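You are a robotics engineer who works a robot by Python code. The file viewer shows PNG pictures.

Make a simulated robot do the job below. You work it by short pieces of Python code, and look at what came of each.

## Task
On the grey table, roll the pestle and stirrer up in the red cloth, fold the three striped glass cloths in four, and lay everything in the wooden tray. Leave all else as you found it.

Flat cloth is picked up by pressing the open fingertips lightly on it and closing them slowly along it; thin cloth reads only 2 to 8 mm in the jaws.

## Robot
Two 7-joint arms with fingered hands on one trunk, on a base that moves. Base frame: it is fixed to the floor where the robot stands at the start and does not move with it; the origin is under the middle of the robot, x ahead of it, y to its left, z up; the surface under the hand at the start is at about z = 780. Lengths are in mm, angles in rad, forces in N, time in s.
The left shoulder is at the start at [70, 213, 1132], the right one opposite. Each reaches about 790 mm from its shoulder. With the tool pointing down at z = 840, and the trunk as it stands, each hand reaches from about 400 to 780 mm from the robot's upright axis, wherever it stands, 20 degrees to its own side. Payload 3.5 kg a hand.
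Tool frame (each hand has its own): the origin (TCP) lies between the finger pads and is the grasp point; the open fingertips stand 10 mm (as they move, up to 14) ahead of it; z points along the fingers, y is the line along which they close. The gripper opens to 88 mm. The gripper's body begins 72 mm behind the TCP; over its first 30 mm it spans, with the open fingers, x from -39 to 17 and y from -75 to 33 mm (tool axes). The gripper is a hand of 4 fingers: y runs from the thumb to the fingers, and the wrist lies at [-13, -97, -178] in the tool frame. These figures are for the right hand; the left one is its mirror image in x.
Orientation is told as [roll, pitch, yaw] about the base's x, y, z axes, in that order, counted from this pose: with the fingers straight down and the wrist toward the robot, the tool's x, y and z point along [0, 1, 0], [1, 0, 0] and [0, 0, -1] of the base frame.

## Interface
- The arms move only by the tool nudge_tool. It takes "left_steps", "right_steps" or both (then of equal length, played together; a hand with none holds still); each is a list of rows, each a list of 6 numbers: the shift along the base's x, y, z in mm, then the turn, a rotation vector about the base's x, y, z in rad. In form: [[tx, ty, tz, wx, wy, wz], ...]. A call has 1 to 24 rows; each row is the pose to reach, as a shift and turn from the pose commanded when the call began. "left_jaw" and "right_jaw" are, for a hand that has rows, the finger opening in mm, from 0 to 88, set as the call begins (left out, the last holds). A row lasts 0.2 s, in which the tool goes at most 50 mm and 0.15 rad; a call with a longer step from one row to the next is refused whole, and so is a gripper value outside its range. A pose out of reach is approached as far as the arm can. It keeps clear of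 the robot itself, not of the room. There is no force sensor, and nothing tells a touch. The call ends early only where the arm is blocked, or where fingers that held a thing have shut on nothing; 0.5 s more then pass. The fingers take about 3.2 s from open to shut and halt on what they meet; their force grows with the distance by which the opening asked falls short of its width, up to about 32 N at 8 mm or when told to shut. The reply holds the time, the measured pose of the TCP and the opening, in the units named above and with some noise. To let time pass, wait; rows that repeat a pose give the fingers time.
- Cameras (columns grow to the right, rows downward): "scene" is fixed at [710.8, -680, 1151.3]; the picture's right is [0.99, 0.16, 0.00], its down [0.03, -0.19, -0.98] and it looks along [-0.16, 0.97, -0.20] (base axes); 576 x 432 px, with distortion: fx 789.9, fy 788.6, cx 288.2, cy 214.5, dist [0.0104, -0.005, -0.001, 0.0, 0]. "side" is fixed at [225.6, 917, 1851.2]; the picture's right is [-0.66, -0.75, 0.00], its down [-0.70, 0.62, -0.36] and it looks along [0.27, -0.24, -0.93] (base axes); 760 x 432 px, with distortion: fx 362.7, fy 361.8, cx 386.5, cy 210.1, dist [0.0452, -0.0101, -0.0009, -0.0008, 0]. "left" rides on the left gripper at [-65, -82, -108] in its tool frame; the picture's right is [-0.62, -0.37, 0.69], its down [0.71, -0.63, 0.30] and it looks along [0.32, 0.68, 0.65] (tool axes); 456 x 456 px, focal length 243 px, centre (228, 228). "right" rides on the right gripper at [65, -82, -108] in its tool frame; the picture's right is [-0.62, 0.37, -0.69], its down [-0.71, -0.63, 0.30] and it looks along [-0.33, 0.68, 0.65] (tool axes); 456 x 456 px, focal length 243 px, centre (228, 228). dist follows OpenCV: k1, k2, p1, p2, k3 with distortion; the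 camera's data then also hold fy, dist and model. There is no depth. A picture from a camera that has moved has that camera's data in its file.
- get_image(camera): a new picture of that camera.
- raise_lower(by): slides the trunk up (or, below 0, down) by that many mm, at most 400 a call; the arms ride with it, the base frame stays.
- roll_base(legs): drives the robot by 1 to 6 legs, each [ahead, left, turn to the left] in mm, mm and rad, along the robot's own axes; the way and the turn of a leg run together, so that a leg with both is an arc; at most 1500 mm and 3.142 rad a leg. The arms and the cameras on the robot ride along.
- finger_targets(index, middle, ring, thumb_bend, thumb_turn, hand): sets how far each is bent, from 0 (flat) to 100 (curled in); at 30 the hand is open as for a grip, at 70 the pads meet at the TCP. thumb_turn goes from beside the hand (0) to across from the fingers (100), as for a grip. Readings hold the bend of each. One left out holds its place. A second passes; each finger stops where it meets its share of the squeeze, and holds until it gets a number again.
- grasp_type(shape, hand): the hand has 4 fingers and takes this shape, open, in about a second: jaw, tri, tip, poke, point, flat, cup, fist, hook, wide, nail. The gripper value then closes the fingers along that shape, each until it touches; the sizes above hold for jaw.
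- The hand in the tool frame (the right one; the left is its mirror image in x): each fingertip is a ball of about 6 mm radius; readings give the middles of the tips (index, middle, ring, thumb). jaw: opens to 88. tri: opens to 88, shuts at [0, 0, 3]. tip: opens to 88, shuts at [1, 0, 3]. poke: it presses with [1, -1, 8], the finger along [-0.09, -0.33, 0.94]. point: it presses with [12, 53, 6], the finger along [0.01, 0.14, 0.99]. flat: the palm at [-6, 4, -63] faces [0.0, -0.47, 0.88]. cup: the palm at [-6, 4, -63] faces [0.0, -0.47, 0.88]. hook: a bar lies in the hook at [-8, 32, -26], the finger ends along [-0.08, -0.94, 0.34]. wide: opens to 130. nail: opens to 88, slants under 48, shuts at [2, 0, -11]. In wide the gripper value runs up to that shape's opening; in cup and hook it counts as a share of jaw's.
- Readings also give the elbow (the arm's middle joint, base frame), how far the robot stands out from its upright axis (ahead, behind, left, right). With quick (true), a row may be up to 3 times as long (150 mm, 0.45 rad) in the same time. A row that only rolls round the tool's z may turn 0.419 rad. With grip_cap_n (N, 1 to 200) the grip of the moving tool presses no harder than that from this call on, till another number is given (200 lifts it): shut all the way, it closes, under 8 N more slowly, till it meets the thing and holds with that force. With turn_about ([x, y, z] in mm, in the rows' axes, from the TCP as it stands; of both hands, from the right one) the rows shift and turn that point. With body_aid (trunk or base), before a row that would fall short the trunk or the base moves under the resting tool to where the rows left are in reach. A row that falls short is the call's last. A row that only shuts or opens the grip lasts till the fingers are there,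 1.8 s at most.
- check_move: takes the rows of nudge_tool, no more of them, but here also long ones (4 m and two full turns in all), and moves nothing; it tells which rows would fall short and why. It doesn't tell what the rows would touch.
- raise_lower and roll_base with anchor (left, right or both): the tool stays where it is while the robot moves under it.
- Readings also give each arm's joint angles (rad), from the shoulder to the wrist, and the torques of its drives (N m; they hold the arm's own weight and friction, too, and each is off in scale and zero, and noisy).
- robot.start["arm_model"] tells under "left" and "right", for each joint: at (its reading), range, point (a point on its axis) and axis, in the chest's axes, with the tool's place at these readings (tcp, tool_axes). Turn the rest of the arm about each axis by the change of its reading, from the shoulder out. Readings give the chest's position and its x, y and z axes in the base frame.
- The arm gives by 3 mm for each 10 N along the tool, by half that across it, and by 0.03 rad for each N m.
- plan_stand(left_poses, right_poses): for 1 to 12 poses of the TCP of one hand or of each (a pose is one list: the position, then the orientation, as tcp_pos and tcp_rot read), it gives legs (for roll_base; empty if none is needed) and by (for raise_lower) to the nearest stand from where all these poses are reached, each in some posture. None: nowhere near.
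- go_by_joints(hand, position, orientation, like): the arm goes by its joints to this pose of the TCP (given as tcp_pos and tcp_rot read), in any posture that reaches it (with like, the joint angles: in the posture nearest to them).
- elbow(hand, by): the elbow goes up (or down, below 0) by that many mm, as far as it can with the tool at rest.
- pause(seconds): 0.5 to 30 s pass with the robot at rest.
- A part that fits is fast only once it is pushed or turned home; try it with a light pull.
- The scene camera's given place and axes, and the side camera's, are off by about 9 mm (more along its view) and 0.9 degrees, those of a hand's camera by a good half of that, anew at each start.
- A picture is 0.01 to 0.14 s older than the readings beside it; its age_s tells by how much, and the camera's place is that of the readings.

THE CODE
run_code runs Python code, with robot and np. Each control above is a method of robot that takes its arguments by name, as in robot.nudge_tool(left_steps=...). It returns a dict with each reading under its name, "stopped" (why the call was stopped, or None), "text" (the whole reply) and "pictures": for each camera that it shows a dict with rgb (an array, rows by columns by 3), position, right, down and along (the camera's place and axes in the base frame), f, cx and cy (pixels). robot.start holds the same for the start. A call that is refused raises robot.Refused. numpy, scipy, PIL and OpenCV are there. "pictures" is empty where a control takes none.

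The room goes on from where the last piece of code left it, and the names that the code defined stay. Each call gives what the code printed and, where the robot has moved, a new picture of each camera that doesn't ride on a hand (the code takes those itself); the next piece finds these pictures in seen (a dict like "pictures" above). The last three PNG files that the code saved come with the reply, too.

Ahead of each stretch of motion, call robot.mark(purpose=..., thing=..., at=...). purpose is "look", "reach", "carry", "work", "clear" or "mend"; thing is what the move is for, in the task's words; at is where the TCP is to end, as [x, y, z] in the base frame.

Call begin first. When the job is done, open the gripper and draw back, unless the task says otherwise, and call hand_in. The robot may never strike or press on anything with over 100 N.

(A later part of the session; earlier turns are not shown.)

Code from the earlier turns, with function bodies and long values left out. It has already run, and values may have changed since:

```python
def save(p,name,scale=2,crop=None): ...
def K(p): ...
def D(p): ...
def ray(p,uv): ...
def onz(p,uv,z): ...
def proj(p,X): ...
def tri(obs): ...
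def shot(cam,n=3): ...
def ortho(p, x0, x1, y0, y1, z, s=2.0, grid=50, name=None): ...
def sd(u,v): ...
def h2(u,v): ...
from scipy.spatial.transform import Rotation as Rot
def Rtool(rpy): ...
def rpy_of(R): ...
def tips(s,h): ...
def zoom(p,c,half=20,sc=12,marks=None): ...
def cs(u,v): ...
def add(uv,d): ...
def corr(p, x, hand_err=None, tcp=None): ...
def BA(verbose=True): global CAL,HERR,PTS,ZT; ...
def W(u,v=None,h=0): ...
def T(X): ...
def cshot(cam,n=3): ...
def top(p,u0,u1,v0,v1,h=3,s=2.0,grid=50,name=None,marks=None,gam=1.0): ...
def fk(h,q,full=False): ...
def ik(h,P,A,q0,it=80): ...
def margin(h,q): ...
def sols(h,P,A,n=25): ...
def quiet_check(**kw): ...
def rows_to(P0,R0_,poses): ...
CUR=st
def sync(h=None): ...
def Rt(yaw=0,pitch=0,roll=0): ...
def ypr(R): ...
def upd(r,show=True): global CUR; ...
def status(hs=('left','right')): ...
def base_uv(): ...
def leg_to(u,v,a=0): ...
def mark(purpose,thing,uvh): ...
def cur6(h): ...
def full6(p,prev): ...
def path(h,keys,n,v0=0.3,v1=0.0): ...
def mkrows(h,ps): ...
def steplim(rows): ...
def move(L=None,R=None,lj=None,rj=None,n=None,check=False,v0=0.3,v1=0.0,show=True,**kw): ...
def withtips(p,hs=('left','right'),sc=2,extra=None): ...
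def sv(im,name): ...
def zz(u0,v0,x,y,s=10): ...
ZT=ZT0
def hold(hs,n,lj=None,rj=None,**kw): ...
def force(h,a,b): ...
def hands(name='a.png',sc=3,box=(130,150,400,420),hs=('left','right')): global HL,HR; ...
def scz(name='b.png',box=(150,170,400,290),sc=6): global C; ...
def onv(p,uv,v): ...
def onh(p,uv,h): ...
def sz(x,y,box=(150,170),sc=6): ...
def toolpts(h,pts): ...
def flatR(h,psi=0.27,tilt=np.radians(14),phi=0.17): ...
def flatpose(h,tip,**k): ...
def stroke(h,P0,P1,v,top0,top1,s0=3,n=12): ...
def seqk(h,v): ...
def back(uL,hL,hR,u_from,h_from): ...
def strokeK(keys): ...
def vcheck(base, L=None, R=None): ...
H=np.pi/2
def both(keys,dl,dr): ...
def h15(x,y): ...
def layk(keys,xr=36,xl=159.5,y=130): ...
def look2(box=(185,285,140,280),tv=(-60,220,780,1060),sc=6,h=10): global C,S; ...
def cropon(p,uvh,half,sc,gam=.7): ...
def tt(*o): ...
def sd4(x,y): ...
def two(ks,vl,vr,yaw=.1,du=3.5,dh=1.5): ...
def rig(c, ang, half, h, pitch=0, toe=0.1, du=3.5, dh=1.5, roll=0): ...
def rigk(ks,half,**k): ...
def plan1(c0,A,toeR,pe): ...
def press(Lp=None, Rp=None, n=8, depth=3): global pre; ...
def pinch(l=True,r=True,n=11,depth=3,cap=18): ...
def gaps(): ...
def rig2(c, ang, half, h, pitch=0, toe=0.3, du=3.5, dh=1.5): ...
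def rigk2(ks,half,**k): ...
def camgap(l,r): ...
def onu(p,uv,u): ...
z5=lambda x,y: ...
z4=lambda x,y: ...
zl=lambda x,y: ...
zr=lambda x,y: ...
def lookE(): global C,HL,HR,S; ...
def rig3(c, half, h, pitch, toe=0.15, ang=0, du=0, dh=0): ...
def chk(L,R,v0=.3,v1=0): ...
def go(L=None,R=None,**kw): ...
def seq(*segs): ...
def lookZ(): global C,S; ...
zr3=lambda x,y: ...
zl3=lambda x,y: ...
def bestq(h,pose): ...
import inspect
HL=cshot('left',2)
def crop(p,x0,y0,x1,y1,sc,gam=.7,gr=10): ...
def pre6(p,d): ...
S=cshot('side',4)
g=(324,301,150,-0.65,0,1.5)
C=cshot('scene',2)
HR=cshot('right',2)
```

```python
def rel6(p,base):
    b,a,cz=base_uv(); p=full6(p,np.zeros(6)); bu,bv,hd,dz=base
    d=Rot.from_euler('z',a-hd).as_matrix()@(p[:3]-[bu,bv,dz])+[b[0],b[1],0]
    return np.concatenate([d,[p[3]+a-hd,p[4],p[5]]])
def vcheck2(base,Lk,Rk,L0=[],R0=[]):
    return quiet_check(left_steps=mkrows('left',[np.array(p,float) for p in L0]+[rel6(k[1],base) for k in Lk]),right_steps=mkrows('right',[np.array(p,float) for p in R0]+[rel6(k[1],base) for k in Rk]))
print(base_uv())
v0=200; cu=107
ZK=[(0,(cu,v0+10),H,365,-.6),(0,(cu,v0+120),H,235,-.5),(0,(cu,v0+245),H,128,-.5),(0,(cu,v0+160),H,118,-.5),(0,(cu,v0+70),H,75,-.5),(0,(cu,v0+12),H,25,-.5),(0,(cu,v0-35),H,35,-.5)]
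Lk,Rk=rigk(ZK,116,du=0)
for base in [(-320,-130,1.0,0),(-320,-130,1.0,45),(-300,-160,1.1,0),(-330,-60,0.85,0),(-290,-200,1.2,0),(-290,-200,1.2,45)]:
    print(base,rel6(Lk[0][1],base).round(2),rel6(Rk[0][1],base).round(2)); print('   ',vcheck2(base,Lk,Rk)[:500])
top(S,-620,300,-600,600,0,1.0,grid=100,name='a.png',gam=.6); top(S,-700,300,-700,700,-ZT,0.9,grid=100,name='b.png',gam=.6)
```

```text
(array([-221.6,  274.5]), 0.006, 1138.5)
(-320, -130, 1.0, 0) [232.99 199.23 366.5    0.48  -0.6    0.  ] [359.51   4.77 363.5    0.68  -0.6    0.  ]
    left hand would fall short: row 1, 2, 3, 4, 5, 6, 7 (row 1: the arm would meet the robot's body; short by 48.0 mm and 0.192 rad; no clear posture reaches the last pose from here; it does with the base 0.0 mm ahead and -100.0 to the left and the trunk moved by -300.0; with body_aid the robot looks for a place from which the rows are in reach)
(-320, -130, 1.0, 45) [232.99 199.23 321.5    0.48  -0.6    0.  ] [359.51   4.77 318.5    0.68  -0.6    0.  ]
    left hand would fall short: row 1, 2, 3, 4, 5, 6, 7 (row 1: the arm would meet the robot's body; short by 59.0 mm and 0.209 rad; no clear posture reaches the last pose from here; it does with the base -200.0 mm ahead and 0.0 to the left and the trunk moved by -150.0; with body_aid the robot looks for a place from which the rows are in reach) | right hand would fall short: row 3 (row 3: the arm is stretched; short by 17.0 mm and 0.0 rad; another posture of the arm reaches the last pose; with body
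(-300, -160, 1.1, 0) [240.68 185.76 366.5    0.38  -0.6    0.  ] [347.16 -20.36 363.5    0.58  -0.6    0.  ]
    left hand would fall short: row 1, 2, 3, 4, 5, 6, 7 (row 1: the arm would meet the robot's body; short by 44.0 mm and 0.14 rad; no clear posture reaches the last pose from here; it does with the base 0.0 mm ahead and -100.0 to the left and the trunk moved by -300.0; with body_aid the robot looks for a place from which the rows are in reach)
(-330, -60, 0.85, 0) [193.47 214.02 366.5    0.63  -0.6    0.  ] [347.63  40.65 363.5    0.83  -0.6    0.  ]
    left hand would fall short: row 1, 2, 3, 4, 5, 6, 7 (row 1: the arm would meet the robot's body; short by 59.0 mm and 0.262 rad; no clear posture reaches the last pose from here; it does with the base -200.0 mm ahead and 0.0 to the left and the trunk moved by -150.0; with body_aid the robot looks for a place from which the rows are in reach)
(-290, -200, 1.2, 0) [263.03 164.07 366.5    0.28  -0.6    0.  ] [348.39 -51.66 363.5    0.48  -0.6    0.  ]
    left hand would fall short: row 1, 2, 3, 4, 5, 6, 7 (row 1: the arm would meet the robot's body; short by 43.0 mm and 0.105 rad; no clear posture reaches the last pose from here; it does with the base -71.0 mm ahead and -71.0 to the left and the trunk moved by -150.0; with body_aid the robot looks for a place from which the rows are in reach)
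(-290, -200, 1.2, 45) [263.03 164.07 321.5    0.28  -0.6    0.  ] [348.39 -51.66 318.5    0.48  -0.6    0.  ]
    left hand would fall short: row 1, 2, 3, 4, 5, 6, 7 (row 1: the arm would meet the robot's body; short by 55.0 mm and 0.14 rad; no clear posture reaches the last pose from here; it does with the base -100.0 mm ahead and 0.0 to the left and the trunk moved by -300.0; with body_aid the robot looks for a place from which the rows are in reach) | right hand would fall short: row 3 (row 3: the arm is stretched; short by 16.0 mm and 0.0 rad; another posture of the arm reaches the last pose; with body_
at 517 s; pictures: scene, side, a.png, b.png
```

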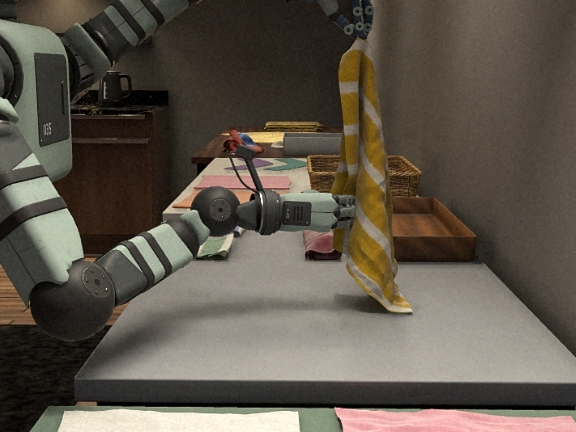

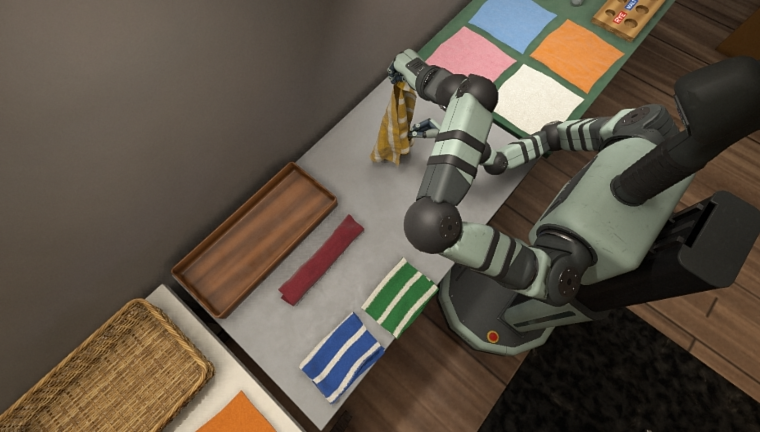

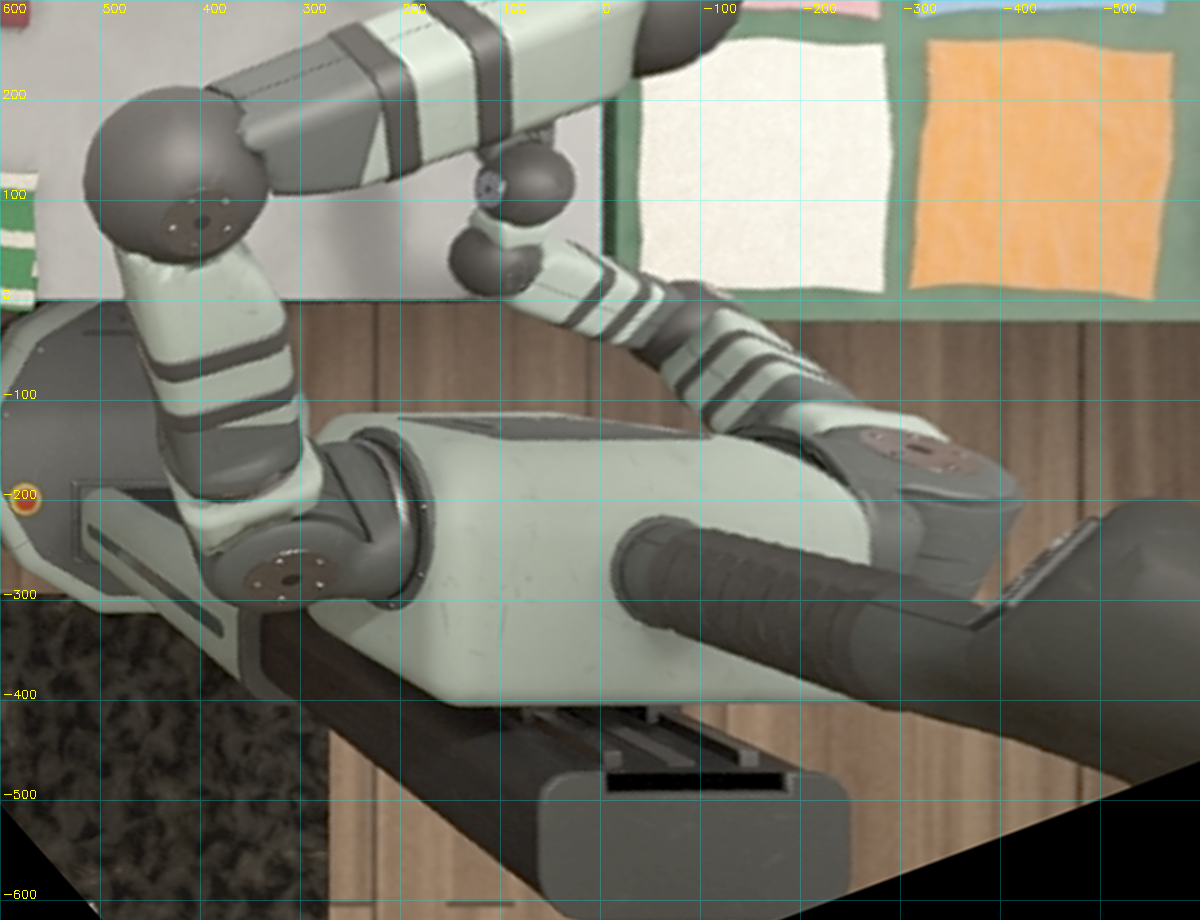

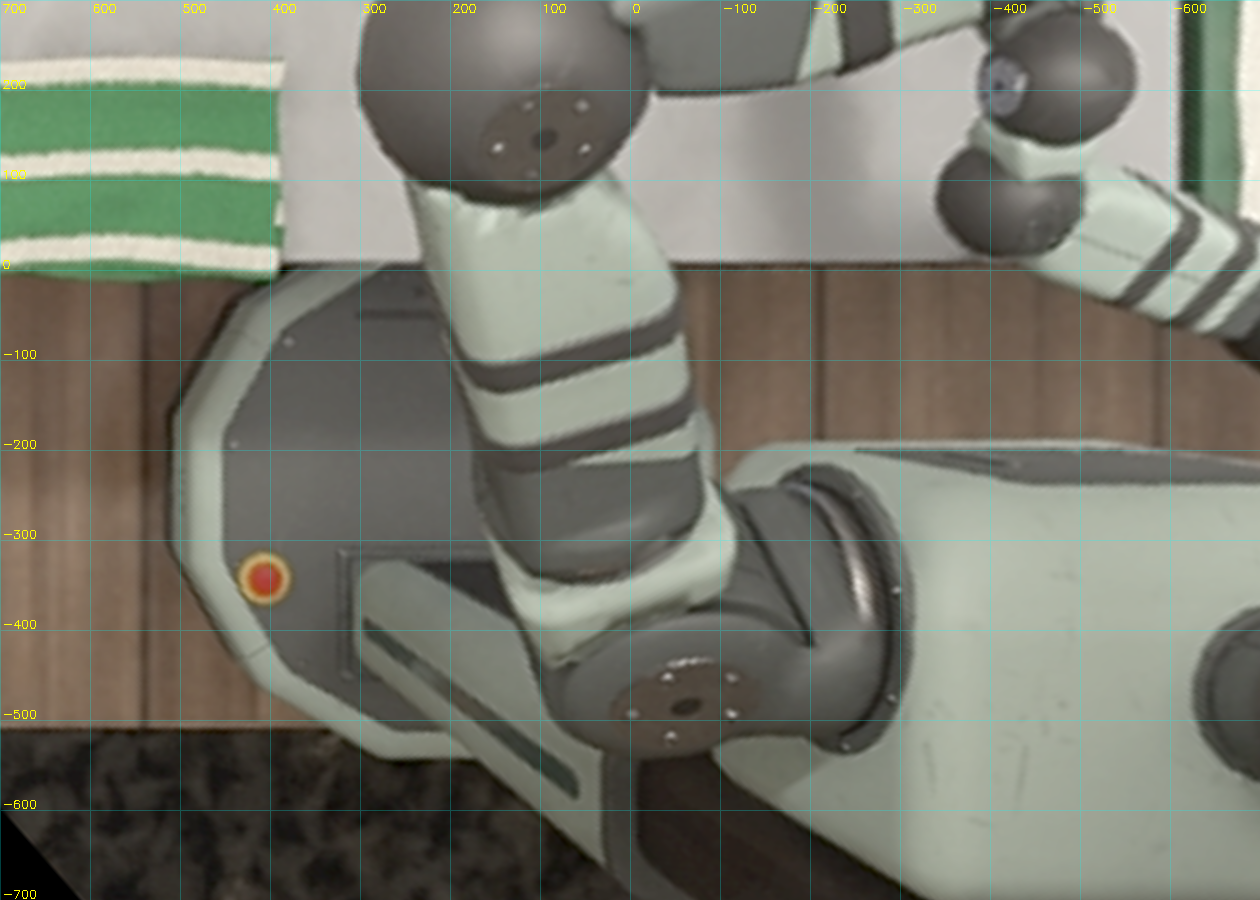

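```python
def zk(v0,cu,half,yl,yr,P):
    S_=[(20,350),(120,235),(245,128),(160,118),(70,75),(12,25),(-35,35)]
    Lk=[(0,(cu-half,v0+s,h+1.5,H+yl,p,0)) for (s,h),p in zip(S_,P)]; Rk=[(0,(cu+half,v0+s,h-1.5,H+yr,p,0)) for (s,h),p in zip(S_,P)]
    return Lk,Rk
import re
for base in [(-300,-200,1.1,0),(-290,-240,1.2,0),(-290,-270,1.2,0),(-290,-260,1.0,0),(-290,-240,0.9,0)]:
  for yl,yr in [(-.35,0),(-.55,-.1)]:
    Lk,Rk=zk(200,107,116,yl,yr,[-.5,-.5,-.55,-.5,-.45,-.4,-.35])
    t=vcheck2(base,Lk,Rk); print(base,yl,yr,[x[:130] for x in t.split('|')])
```

```text
(-300, -200, 1.1, 0) -0.35 0 ['left hand would fall short: row 7 (row 7: joint 2, 5 at its end (1 is at the shoulder); short by 45.0 mm and 0.035 rad; the last p', ' right hand would fall short: row 3 (row 3: the arm is stretched; short by 19.0 mm and 0.0 rad; another posture of the arm reaches']
(-300, -200, 1.1, 0) -0.55 -0.1 ['right hand would fall short: row 3 (row 3: the arm is stretched; short by 8.0 mm and 0.0 rad; another posture of the arm reaches t']
(-290, -240, 1.2, 0) -0.35 0 ['right hand would fall short: row 3 (row 3: the arm is stretched; short by 29.0 mm and 0.0 rad; another posture of the arm reaches ']
(-290, -240, 1.2, 0) -0.55 -0.1 ['right hand would fall short: row 3 (row 3: the arm is stretched; short by 19.0 mm and 0.0 rad; another posture of the arm reaches ']
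(-290, -270, 1.2, 0) -0.35 0 ['right hand would fall short: row 3, 4 (row 3: the arm is stretched; short by 68.0 mm and 0.017 rad; another posture of the arm rea']
(-290, -270, 1.2, 0) -0.55 -0.1 ['right hand would fall short: row 3, 4 (row 3: the arm is stretched; short by 57.0 mm and 0.017 rad; another posture of the arm rea']
(-290, -260, 1.0, 0) -0.35 0 ['right hand would fall short: row 3, 4 (row 3: the arm is stretched; short by 115.0 mm and 0.035 rad; another posture of the arm re']
(-290, -260, 1.0, 0) -0.55 -0.1 ['right hand would fall short: row 3, 4 (row 3: the arm is stretched; short by 108.0 mm and 0.035 rad; another posture of the arm re']
(-290, -240, 0.9, 0) -0.35 0 ['right hand would fall short: row 3, 4 (row 3: the arm is stretched; short by 123.0 mm and 0.052 rad; another posture of the arm re']
(-290, -240, 0.9, 0) -0.55 -0.1 ['right hand would fall short: row 3, 4 (row 3: the arm is stretched; short by 111.0 mm and 0.035 rad; another posture of the arm re']
at 517 s; pictures: scene, side
```

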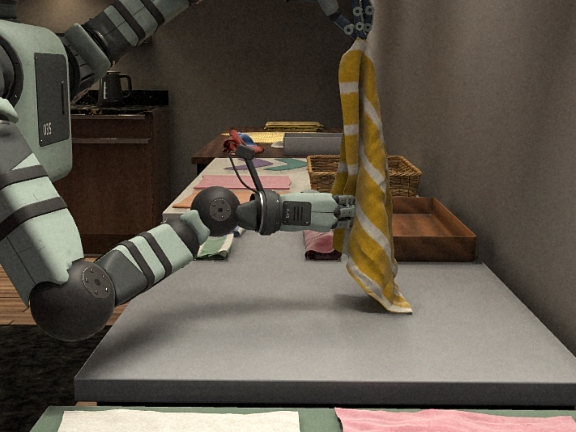

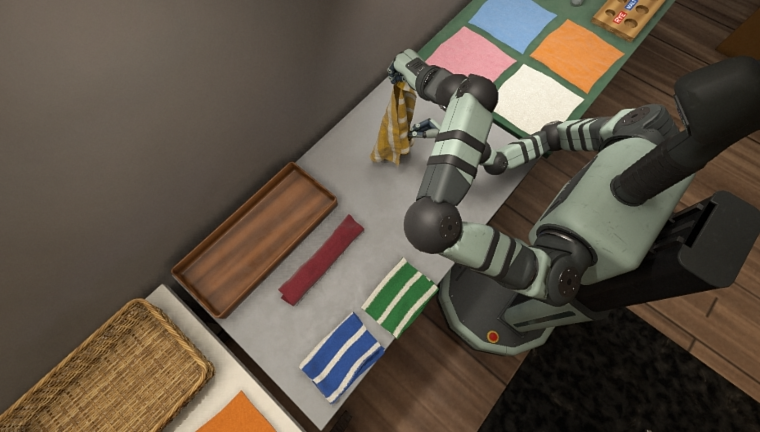

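```python
def hangk(t,u,v,h,th,d,yl,pl,yr,pr,rr):
    e=np.array([np.cos(th),np.sin(th)])*d/2
    return (t,(u[0],v+e[0],h+e[1],yl,pl,0)),(t,(u[1],v-e[0],h-e[1],yr,pr,rr))
ks=[hangk(7,(342,318),300,298,1.08,236,-.2,-.52,-.45,-.1,1.12),hangk(15,(338,325),298,348,.48,232,-.17,-.58,-.12,-.4,.5),hangk(24,(333.5,326.5),300,385,0.012,230,-.12,-.65,.1,-.65,0)]
Lk=[k[0] for k in ks]; Rk=[k[1] for k in ks]
print(chk(Lk,Rk))
PL=np.array(path('left',Lk,24)); PR=np.array(path('right',Rk,24)); print(np.linalg.norm(PL[:,:3]-PR[:,:3],axis=1).round(0),[camgap(a,b) for a,b in zip(PL,PR)][::3])
mark('work','yellow striped glass cloth',Rk[-1][1])
go(Lk,Rk); gaps(); print(T(CUR['right_elbow']),T(CUR['left_elbow']))
C=cshot('scene',3); S=cshot('side',3); hands(sc=1.8,box=(0,0,456,456))
sv(np.hstack([crop(C,280,20,440,330,3,gr=20),crop(S,345,30,465,185,6,gr=20)]),'b.png')
```

```text
('every row is in reach', [(np.float64(6.8), np.float64(0.013)), (np.float64(15.6), np.float64(0.096))])
[249. 247. 244. 242. 240. 239. 237. 235. 233. 232. 232. 232. 232. 233. 232. 231. 229. 228. 227. 227. 228. 229. 230. 230.] [229.0, 208.2, 189.4, 173.4, 164.5, 154.1, 139.4, 131.1]
t522.6 L uvh [334.  415.8 387.1] err [0.5 0.8 0.7] ypr [-0.13 -0.65  0.  ] open 0.0 q [ 2.24  0.81  1.51  2.08  1.17  0.57 -0.48] tiph [384.6 384.6 386.  381.7]
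t522.6 R uvh [327.4 185.6 385. ] err [0.9 0.6 1.4] ypr [ 0.1  -0.65 -0.  ] open 0.0 q [ 2.3   0.57  1.45  2.06  1.3   0.6  -0.19] tiph [385.6 382.2 384.6 381.8]
left [[-4.0, 0.6, 3.6], [10.0, 0.0, 3.1], [23.7, -1.1, 0.6], [1.1, -4.8, 3.1]] gap [ 7.4 10.1]
right [[4.6, 6.8, 4.4], [-9.0, -2.1, 1.9], [-22.5, -1.0, -0.3], [0.5, -1.4, 2.9]] gap [9.3 9.6]
[ 45.99744807 -75.4329157  511.4       ] [ 20.69521418 677.85324969 475.4       ]
at 524 s; pictures: scene, side, a.png, b.png
```

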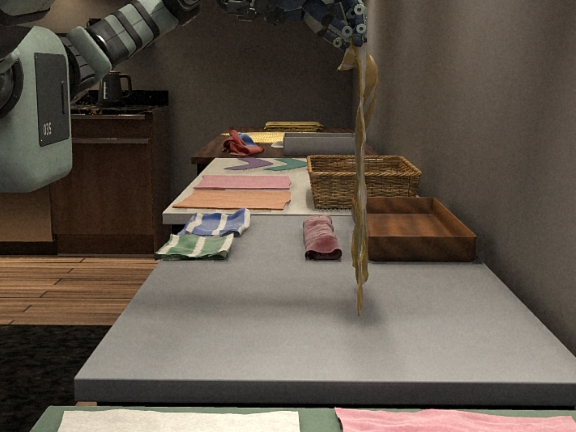

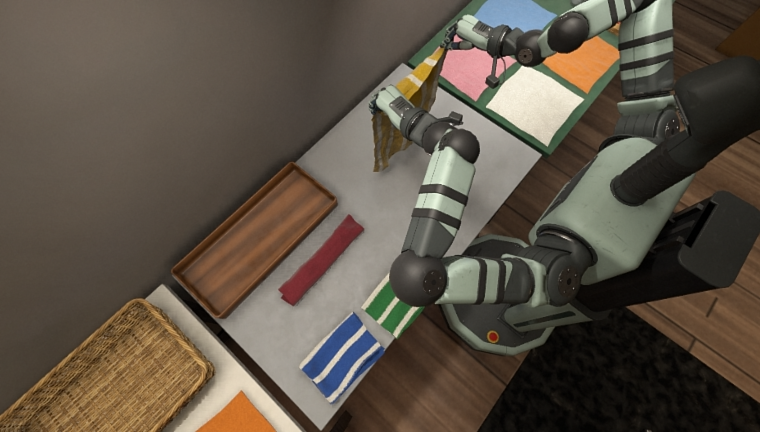

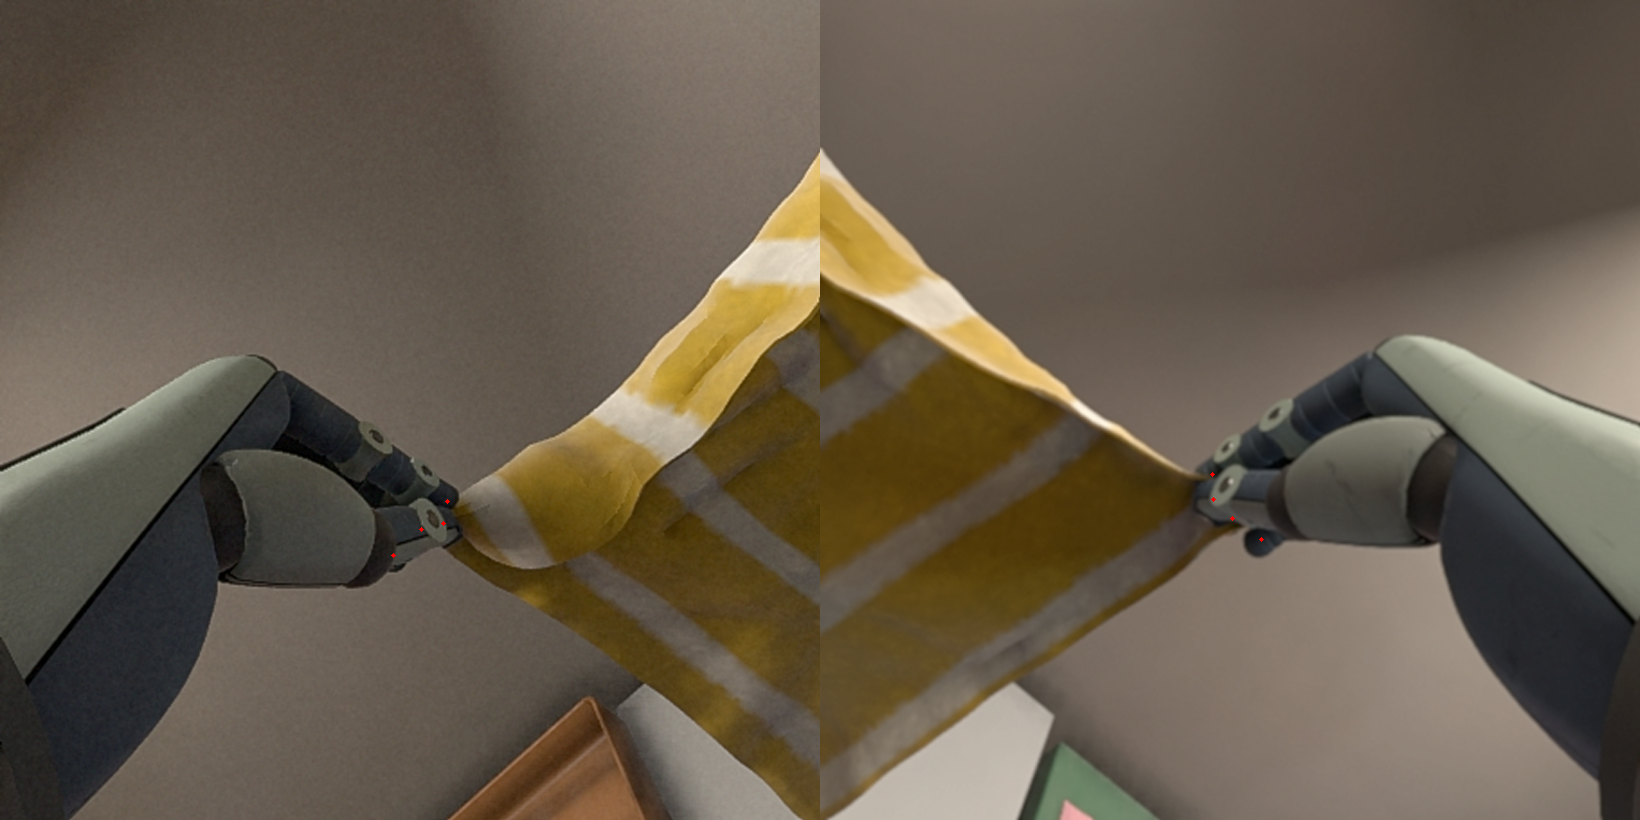

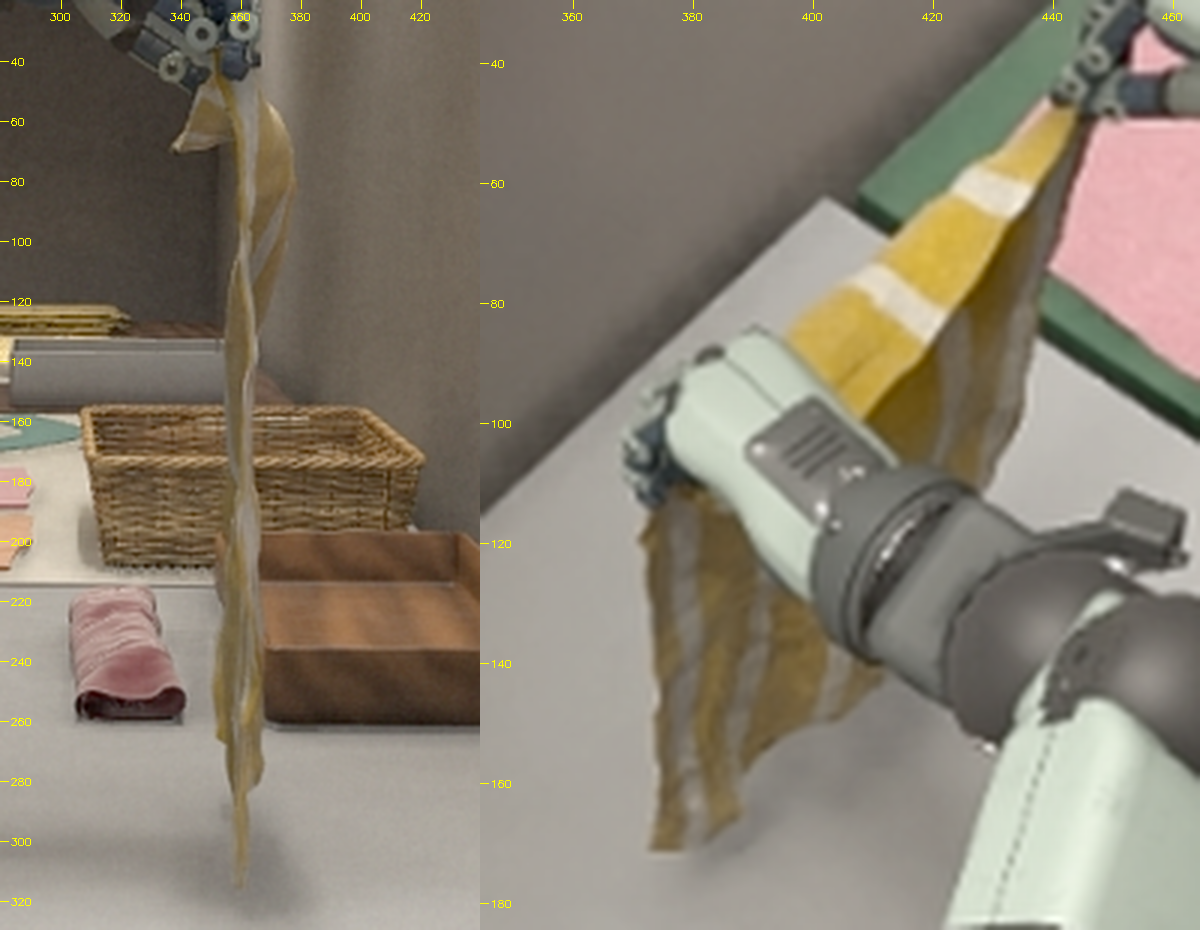

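```python
print(onv(C,(360,315),178),onu(S,(373,171),338),onu(S,(387,166),338),onu(S,(410,143),338))
print(tt((C,(356,293)),(S,(373,171))))
print(onu(S,(371,119),338), onu(S,(435,95),338))
```

```text
[339.2 178.   19.9] [338.  449.8 120.4] [338.  387.8  63.6] [338.  275.5  57.9]
(array([367.6, 403.9,  -8. ]), [17.4, 17.4])
[338.  443.3 361.9] [338.  173.4 190.7]
at 524 s; pictures: none, as the robot has not moved
```

```python
Lk,Rk=rigk([(5,(282,300),0,378,-.62),(9,(318,300),0,350,-.62),(16,(412,300),0,262,-.6),(24,(525,300),0,152,-.6)],121,toe=.11)
print(chk(Lk,Rk))
mark('work','yellow striped glass cloth',Rk[-1][1])
go(Lk,Rk); gaps(); print(T(CUR['right_elbow']),T(CUR['left_elbow']))
C=cshot('scene',3); S=cshot('side',3); hands(sc=1.8,box=(0,0,456,456))
sv(crop(C,280,150,540,350,5,gr=20),'b.png'); top(S,200,600,100,500,3,2.5,name='c.png',gam=.7)
```

```text
('every row is in reach', [(np.float64(26.1), np.float64(0.009)), (np.float64(26.1), np.float64(0.009))])
t529.5 L uvh [529.1 421.7 153.4] err [ 0.6  0.7 -0.1] ypr [-0.11 -0.6   0.  ] open 0.0 q [ 1.7   0.48  1.06  1.25  0.15  0.52 -1.06] tiph [151.8 150.9 152.3 148.1]
t529.5 R uvh [522.3 179.3 151.5] err [0.8 0.3 1. ] ypr [ 0.11 -0.6  -0.  ] open 0.0 q [ 1.83  0.28  0.83  1.26  0.22  0.58 -0.73] tiph [151.7 148.8 151.3 148.3]
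left [[-5.1, 1.4, 2.9], [10.0, 0.0, 3.1], [23.7, -1.1, 0.6], [1.1, -4.8, 3.1]] gap [ 8.8 10.1]
right [[4.6, 6.8, 4.4], [-9.0, -2.1, 1.9], [-22.5, -1.0, -0.3], [0.5, -1.4, 2.9]] gap [9.3 9.6]
[131.8293138  -1.3863707 391.4      ] [116.24662993 600.18107354 360.4       ]
at 530 s; pictures: scene, side, a.png, b.png, c.png
```

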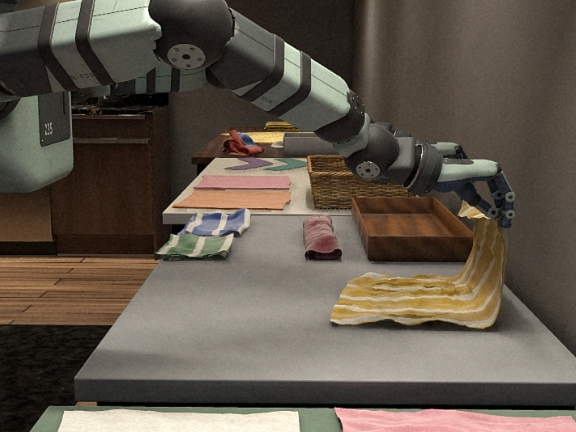

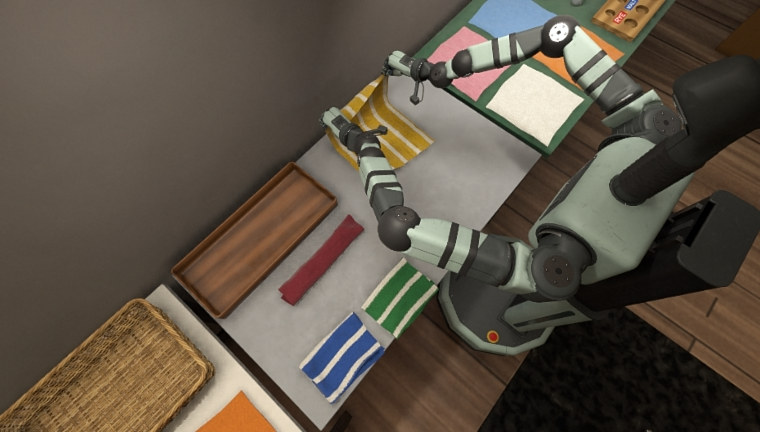

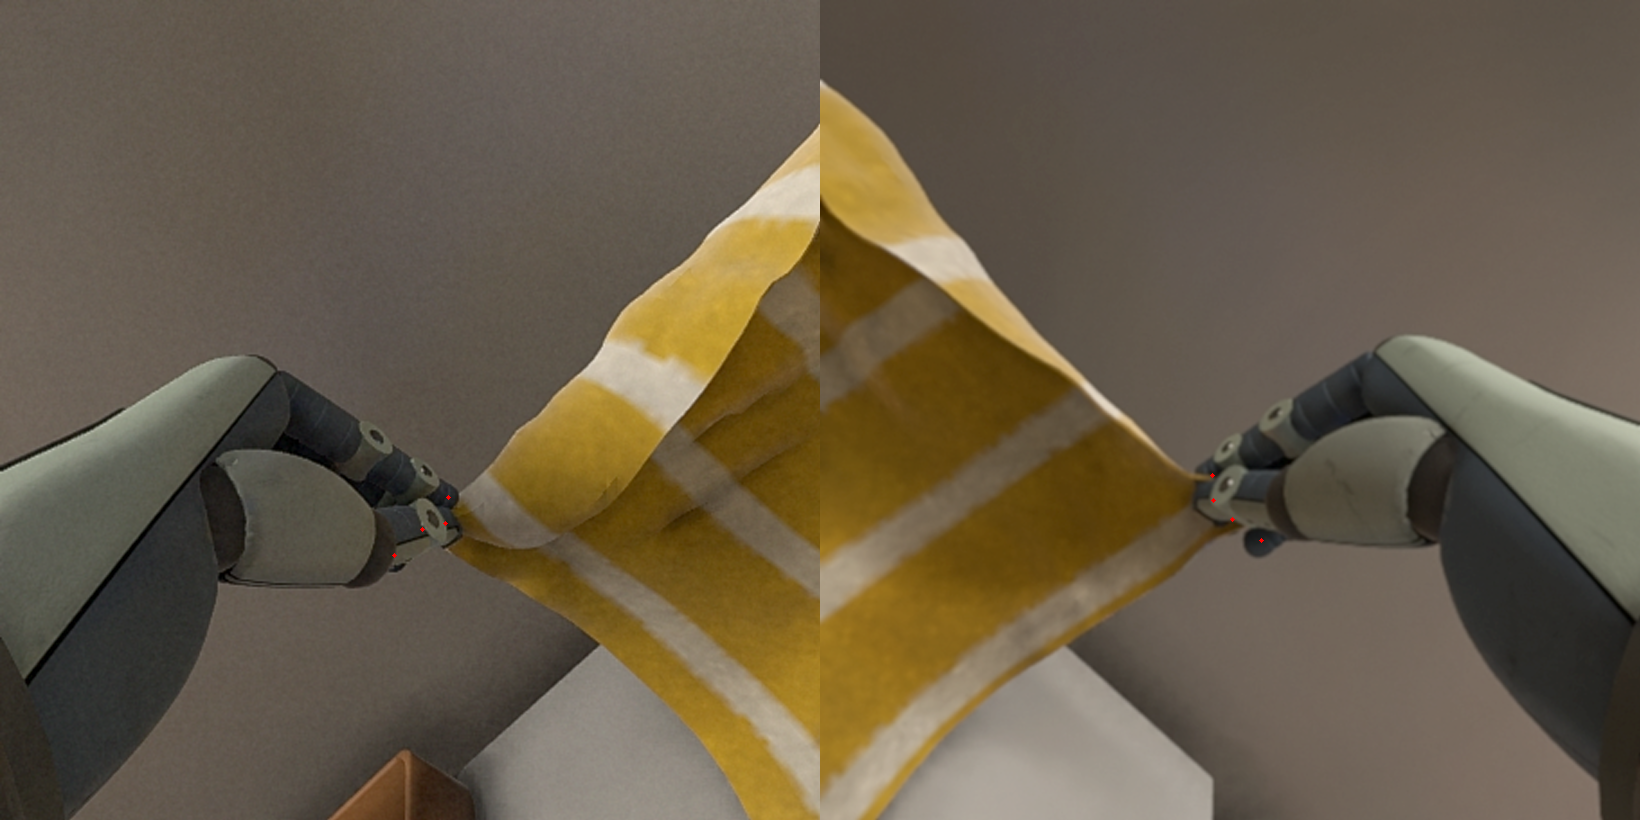

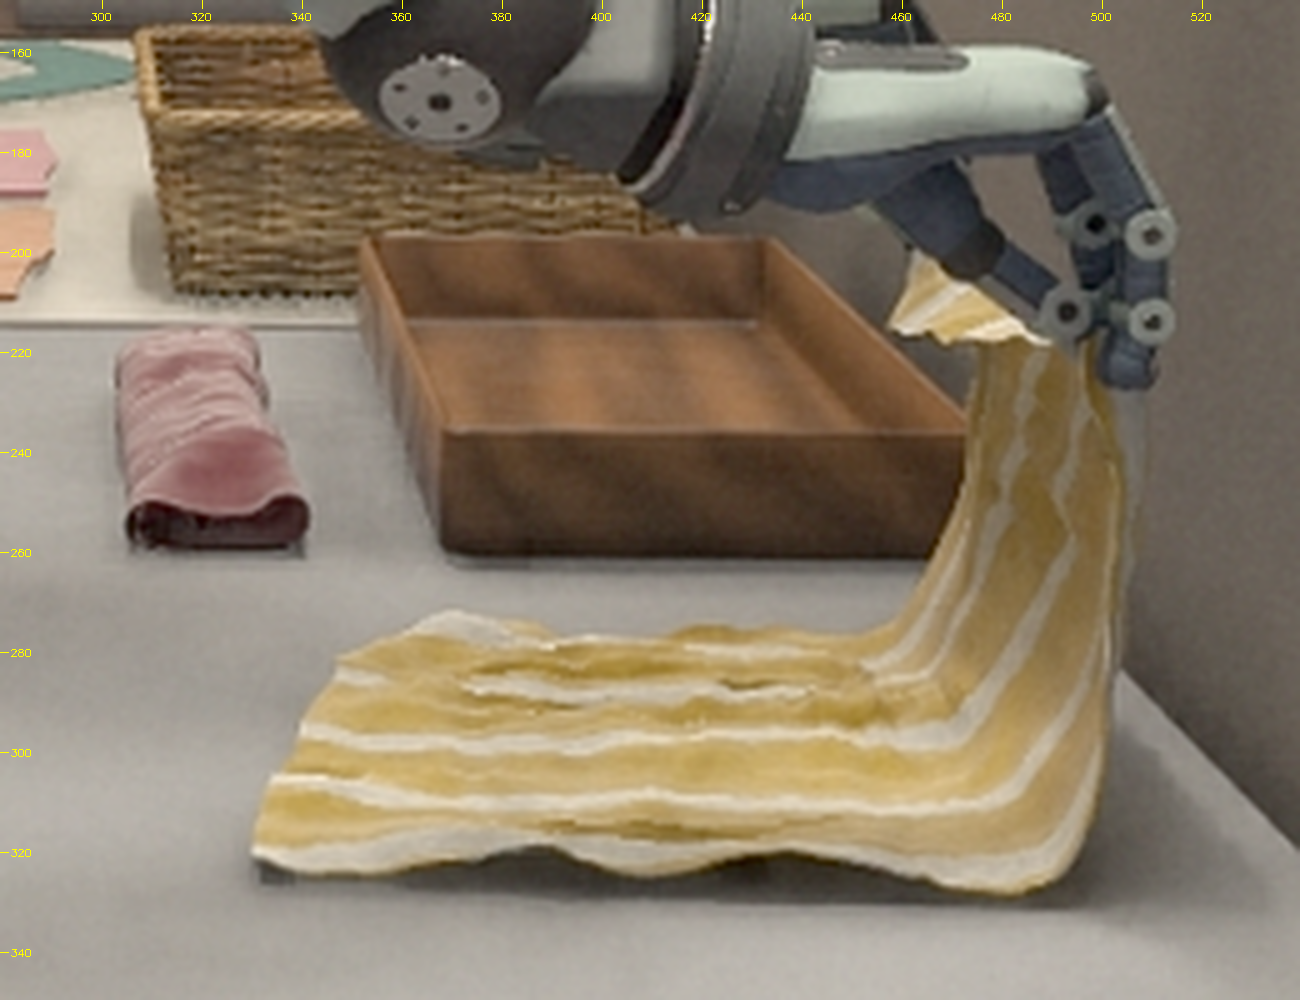

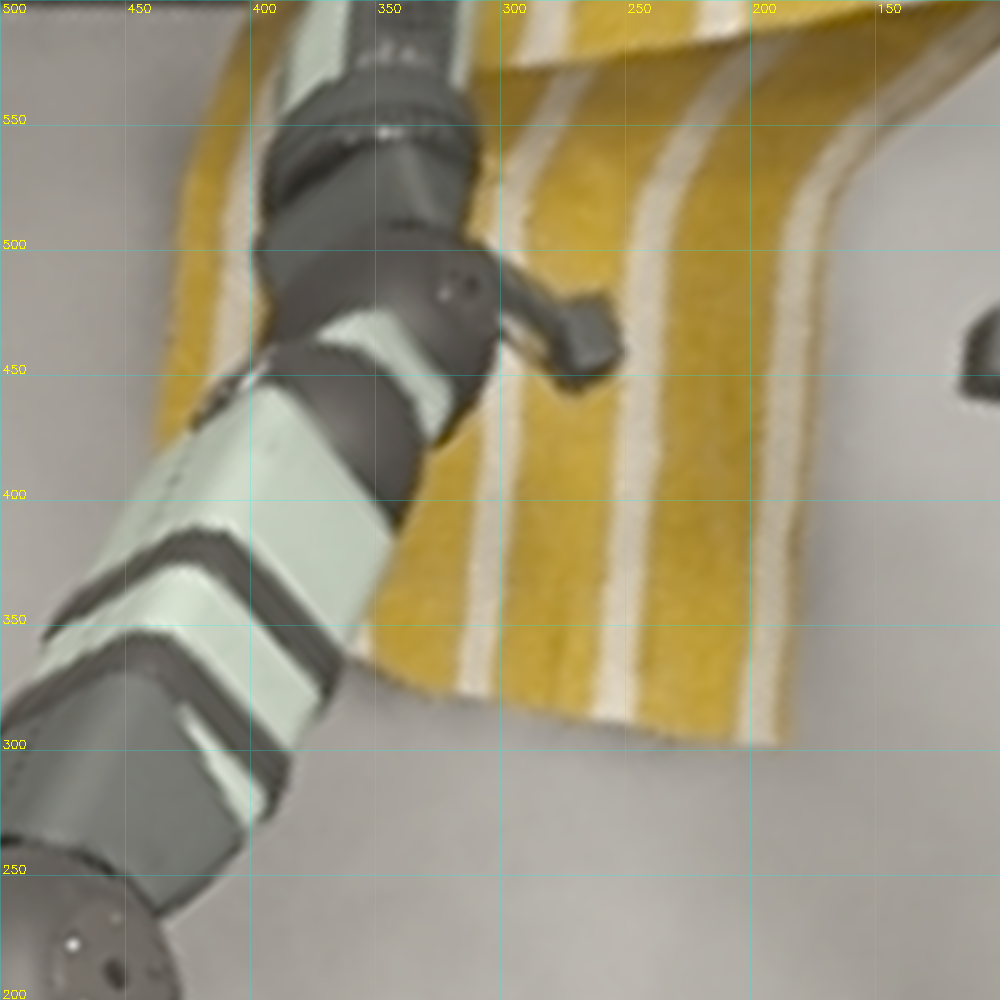

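```python
C=cshot('scene',8); S=cshot('side',6)
sv(crop(C,325,255,425,330,12,gr=10),'a.png'); top(S,260,600,300,560,3,3.5,name='b.png',gam=.7,grid=20)
for px in [(331,322),(334,305),(340,296),(347,285),(347,281),(361,276),(371,272)]: print(px,onh(C,px,4),onh(C,px,12))
sv(np.hstack([crop(HL,200,230,456,456,3.3,gr=20),crop(HR,0,230,256,456,3.3,gr=20)]),'c.png')
```

```text
(331, 322) [301.  195.8   4. ] [299.9 171.3  12. ]
(334, 305) [309.  276.2   4. ] [307.6 249.8  12. ]
(340, 296) [320.4 323.8   4. ] [318.8 296.3  12. ]
(347, 285) [335.2 387.4   4. ] [333.2 358.4  12. ]
(347, 281) [336.8 412.1   4. ] [334.7 382.5  12. ]
(361, 276) [362.4 444.8   4. ] [359.8 414.4  12. ]
(371, 272) [381.8 472.1   4. ] [378.7 441.1  12. ]
at 530 s; pictures: a.png, b.png, c.png
```

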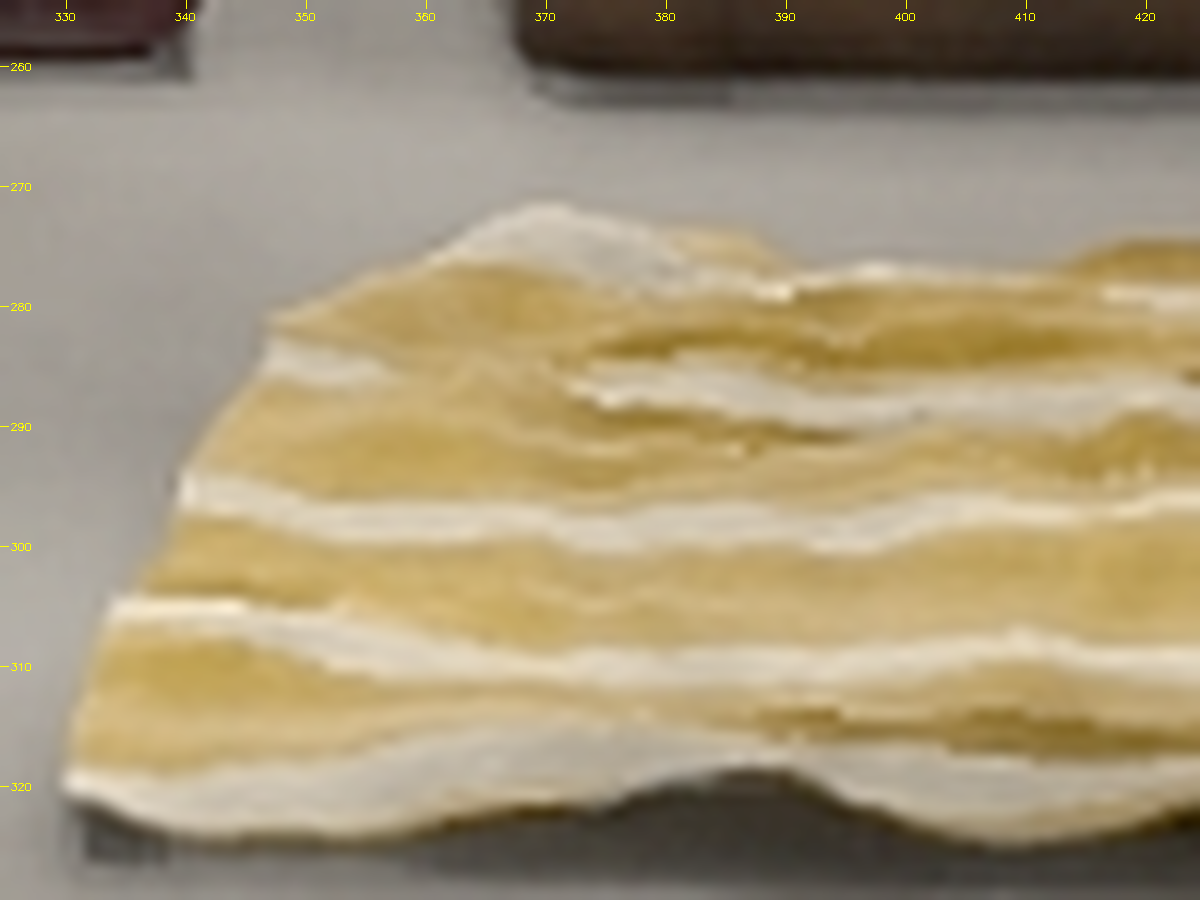

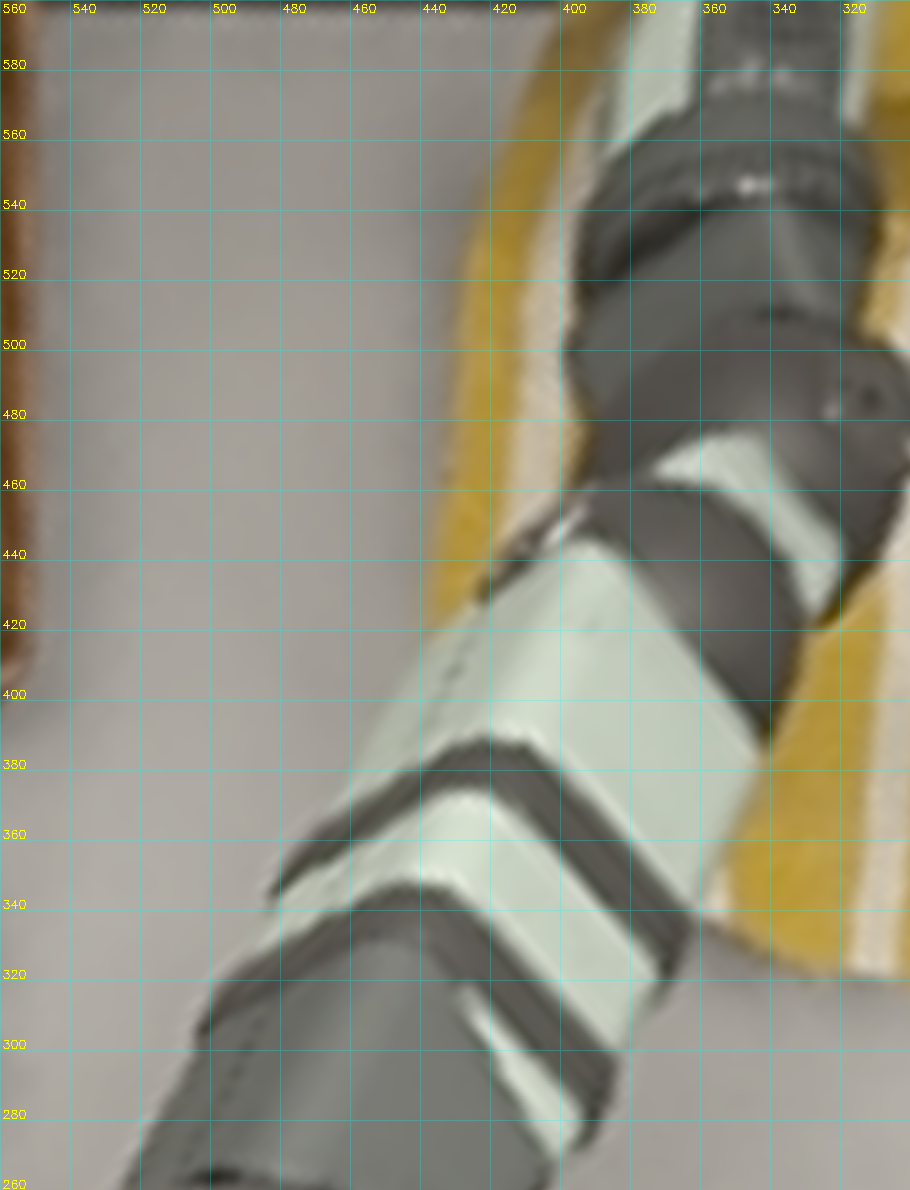

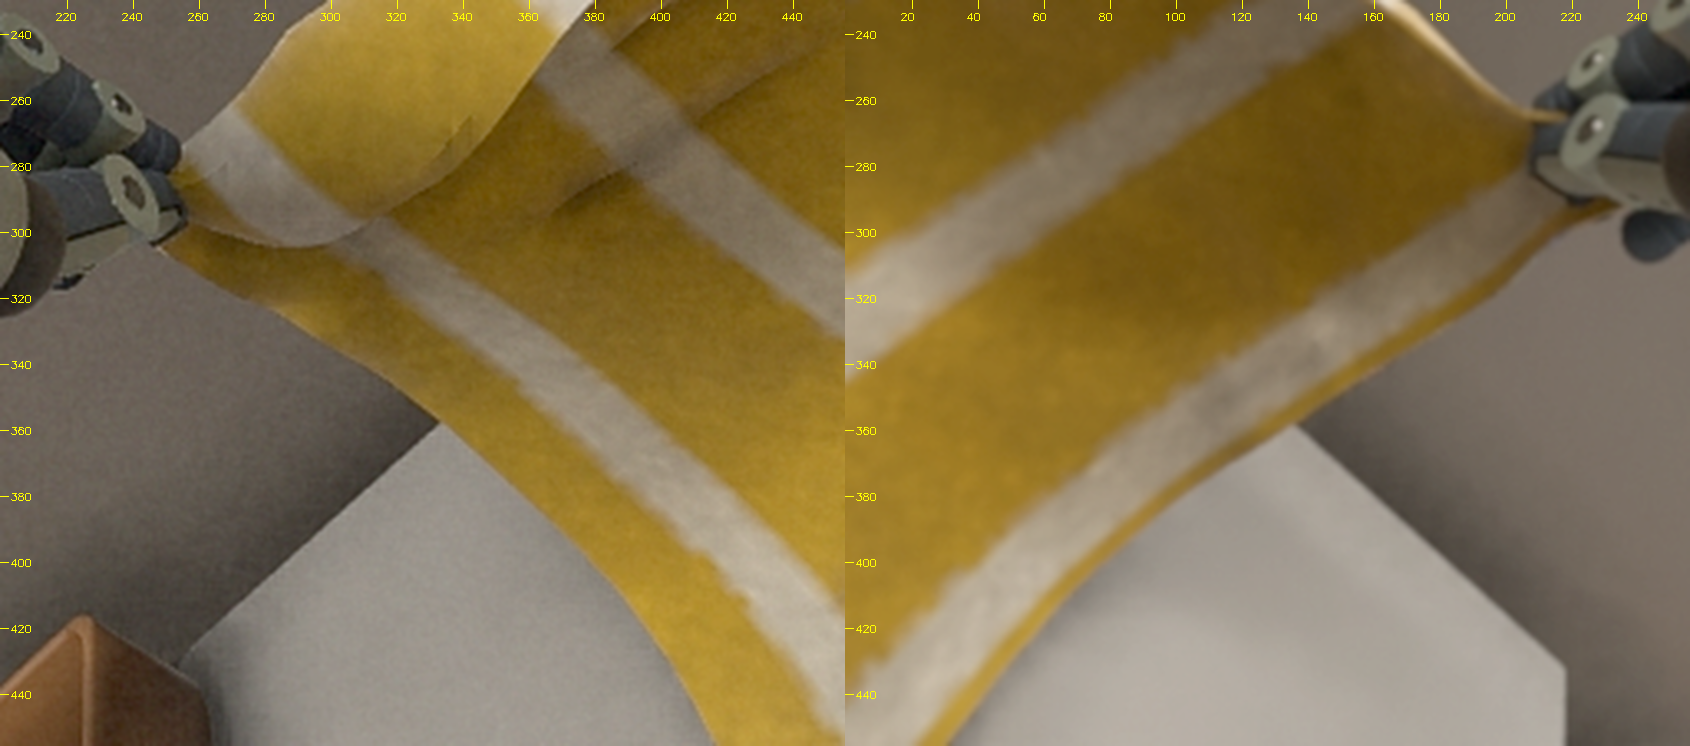

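```python
Lk,Rk=rigk([(7,(440,300),0,262,-.6),(14,(345,300),0,365,-.62),(22,(272,300),0,418,-.68)],122.5,toe=.11)
print(chk(Lk,Rk))
mark('mend','yellow striped glass cloth',Rk[-1][1])
go(Lk,Rk); gaps()
C=cshot('scene',3); S=cshot('side',3)
sv(np.hstack([crop(C,260,200,380,330,7,gr=10)[:900],crop(S,365,90,465,190,9,gr=10)[:900]]),'b.png')
```

```text
('every row is in reach', [(np.float64(24.4), np.float64(0.01)), (np.float64(24.4), np.float64(0.01))])
t534.6 L uvh [276.3 423.9 419.9] err [0.8 1.4 0.4] ypr [-0.11 -0.68  0.  ] open 0.0 q [ 2.55  0.83  1.38  2.26  1.25  0.44 -0.24] tiph [417.5 417.5 418.8 414.5]
t534.6 R uvh [269.9 178.4 417.9] err [1.4 0.9 1.4] ypr [ 0.11 -0.68 -0.01] open 0.0 q [2.68 0.56 1.25 2.25 1.23 0.43 0.03] tiph [418.7 415.1 417.6 414.8]
left [[-3.2, 0.4, 3.4], [10.0, 0.0, 3.1], [23.7, -1.1, 0.6], [1.1, -4.8, 3.1]] gap [ 6.8 10.1]
right [[4.6, 6.8, 4.4], [-9.0, -2.1, 1.9], [-22.5, -1.0, -0.3], [0.5, -1.4, 2.9]] gap [9.3 9.6]
at 537 s; pictures: scene, side, b.png
```

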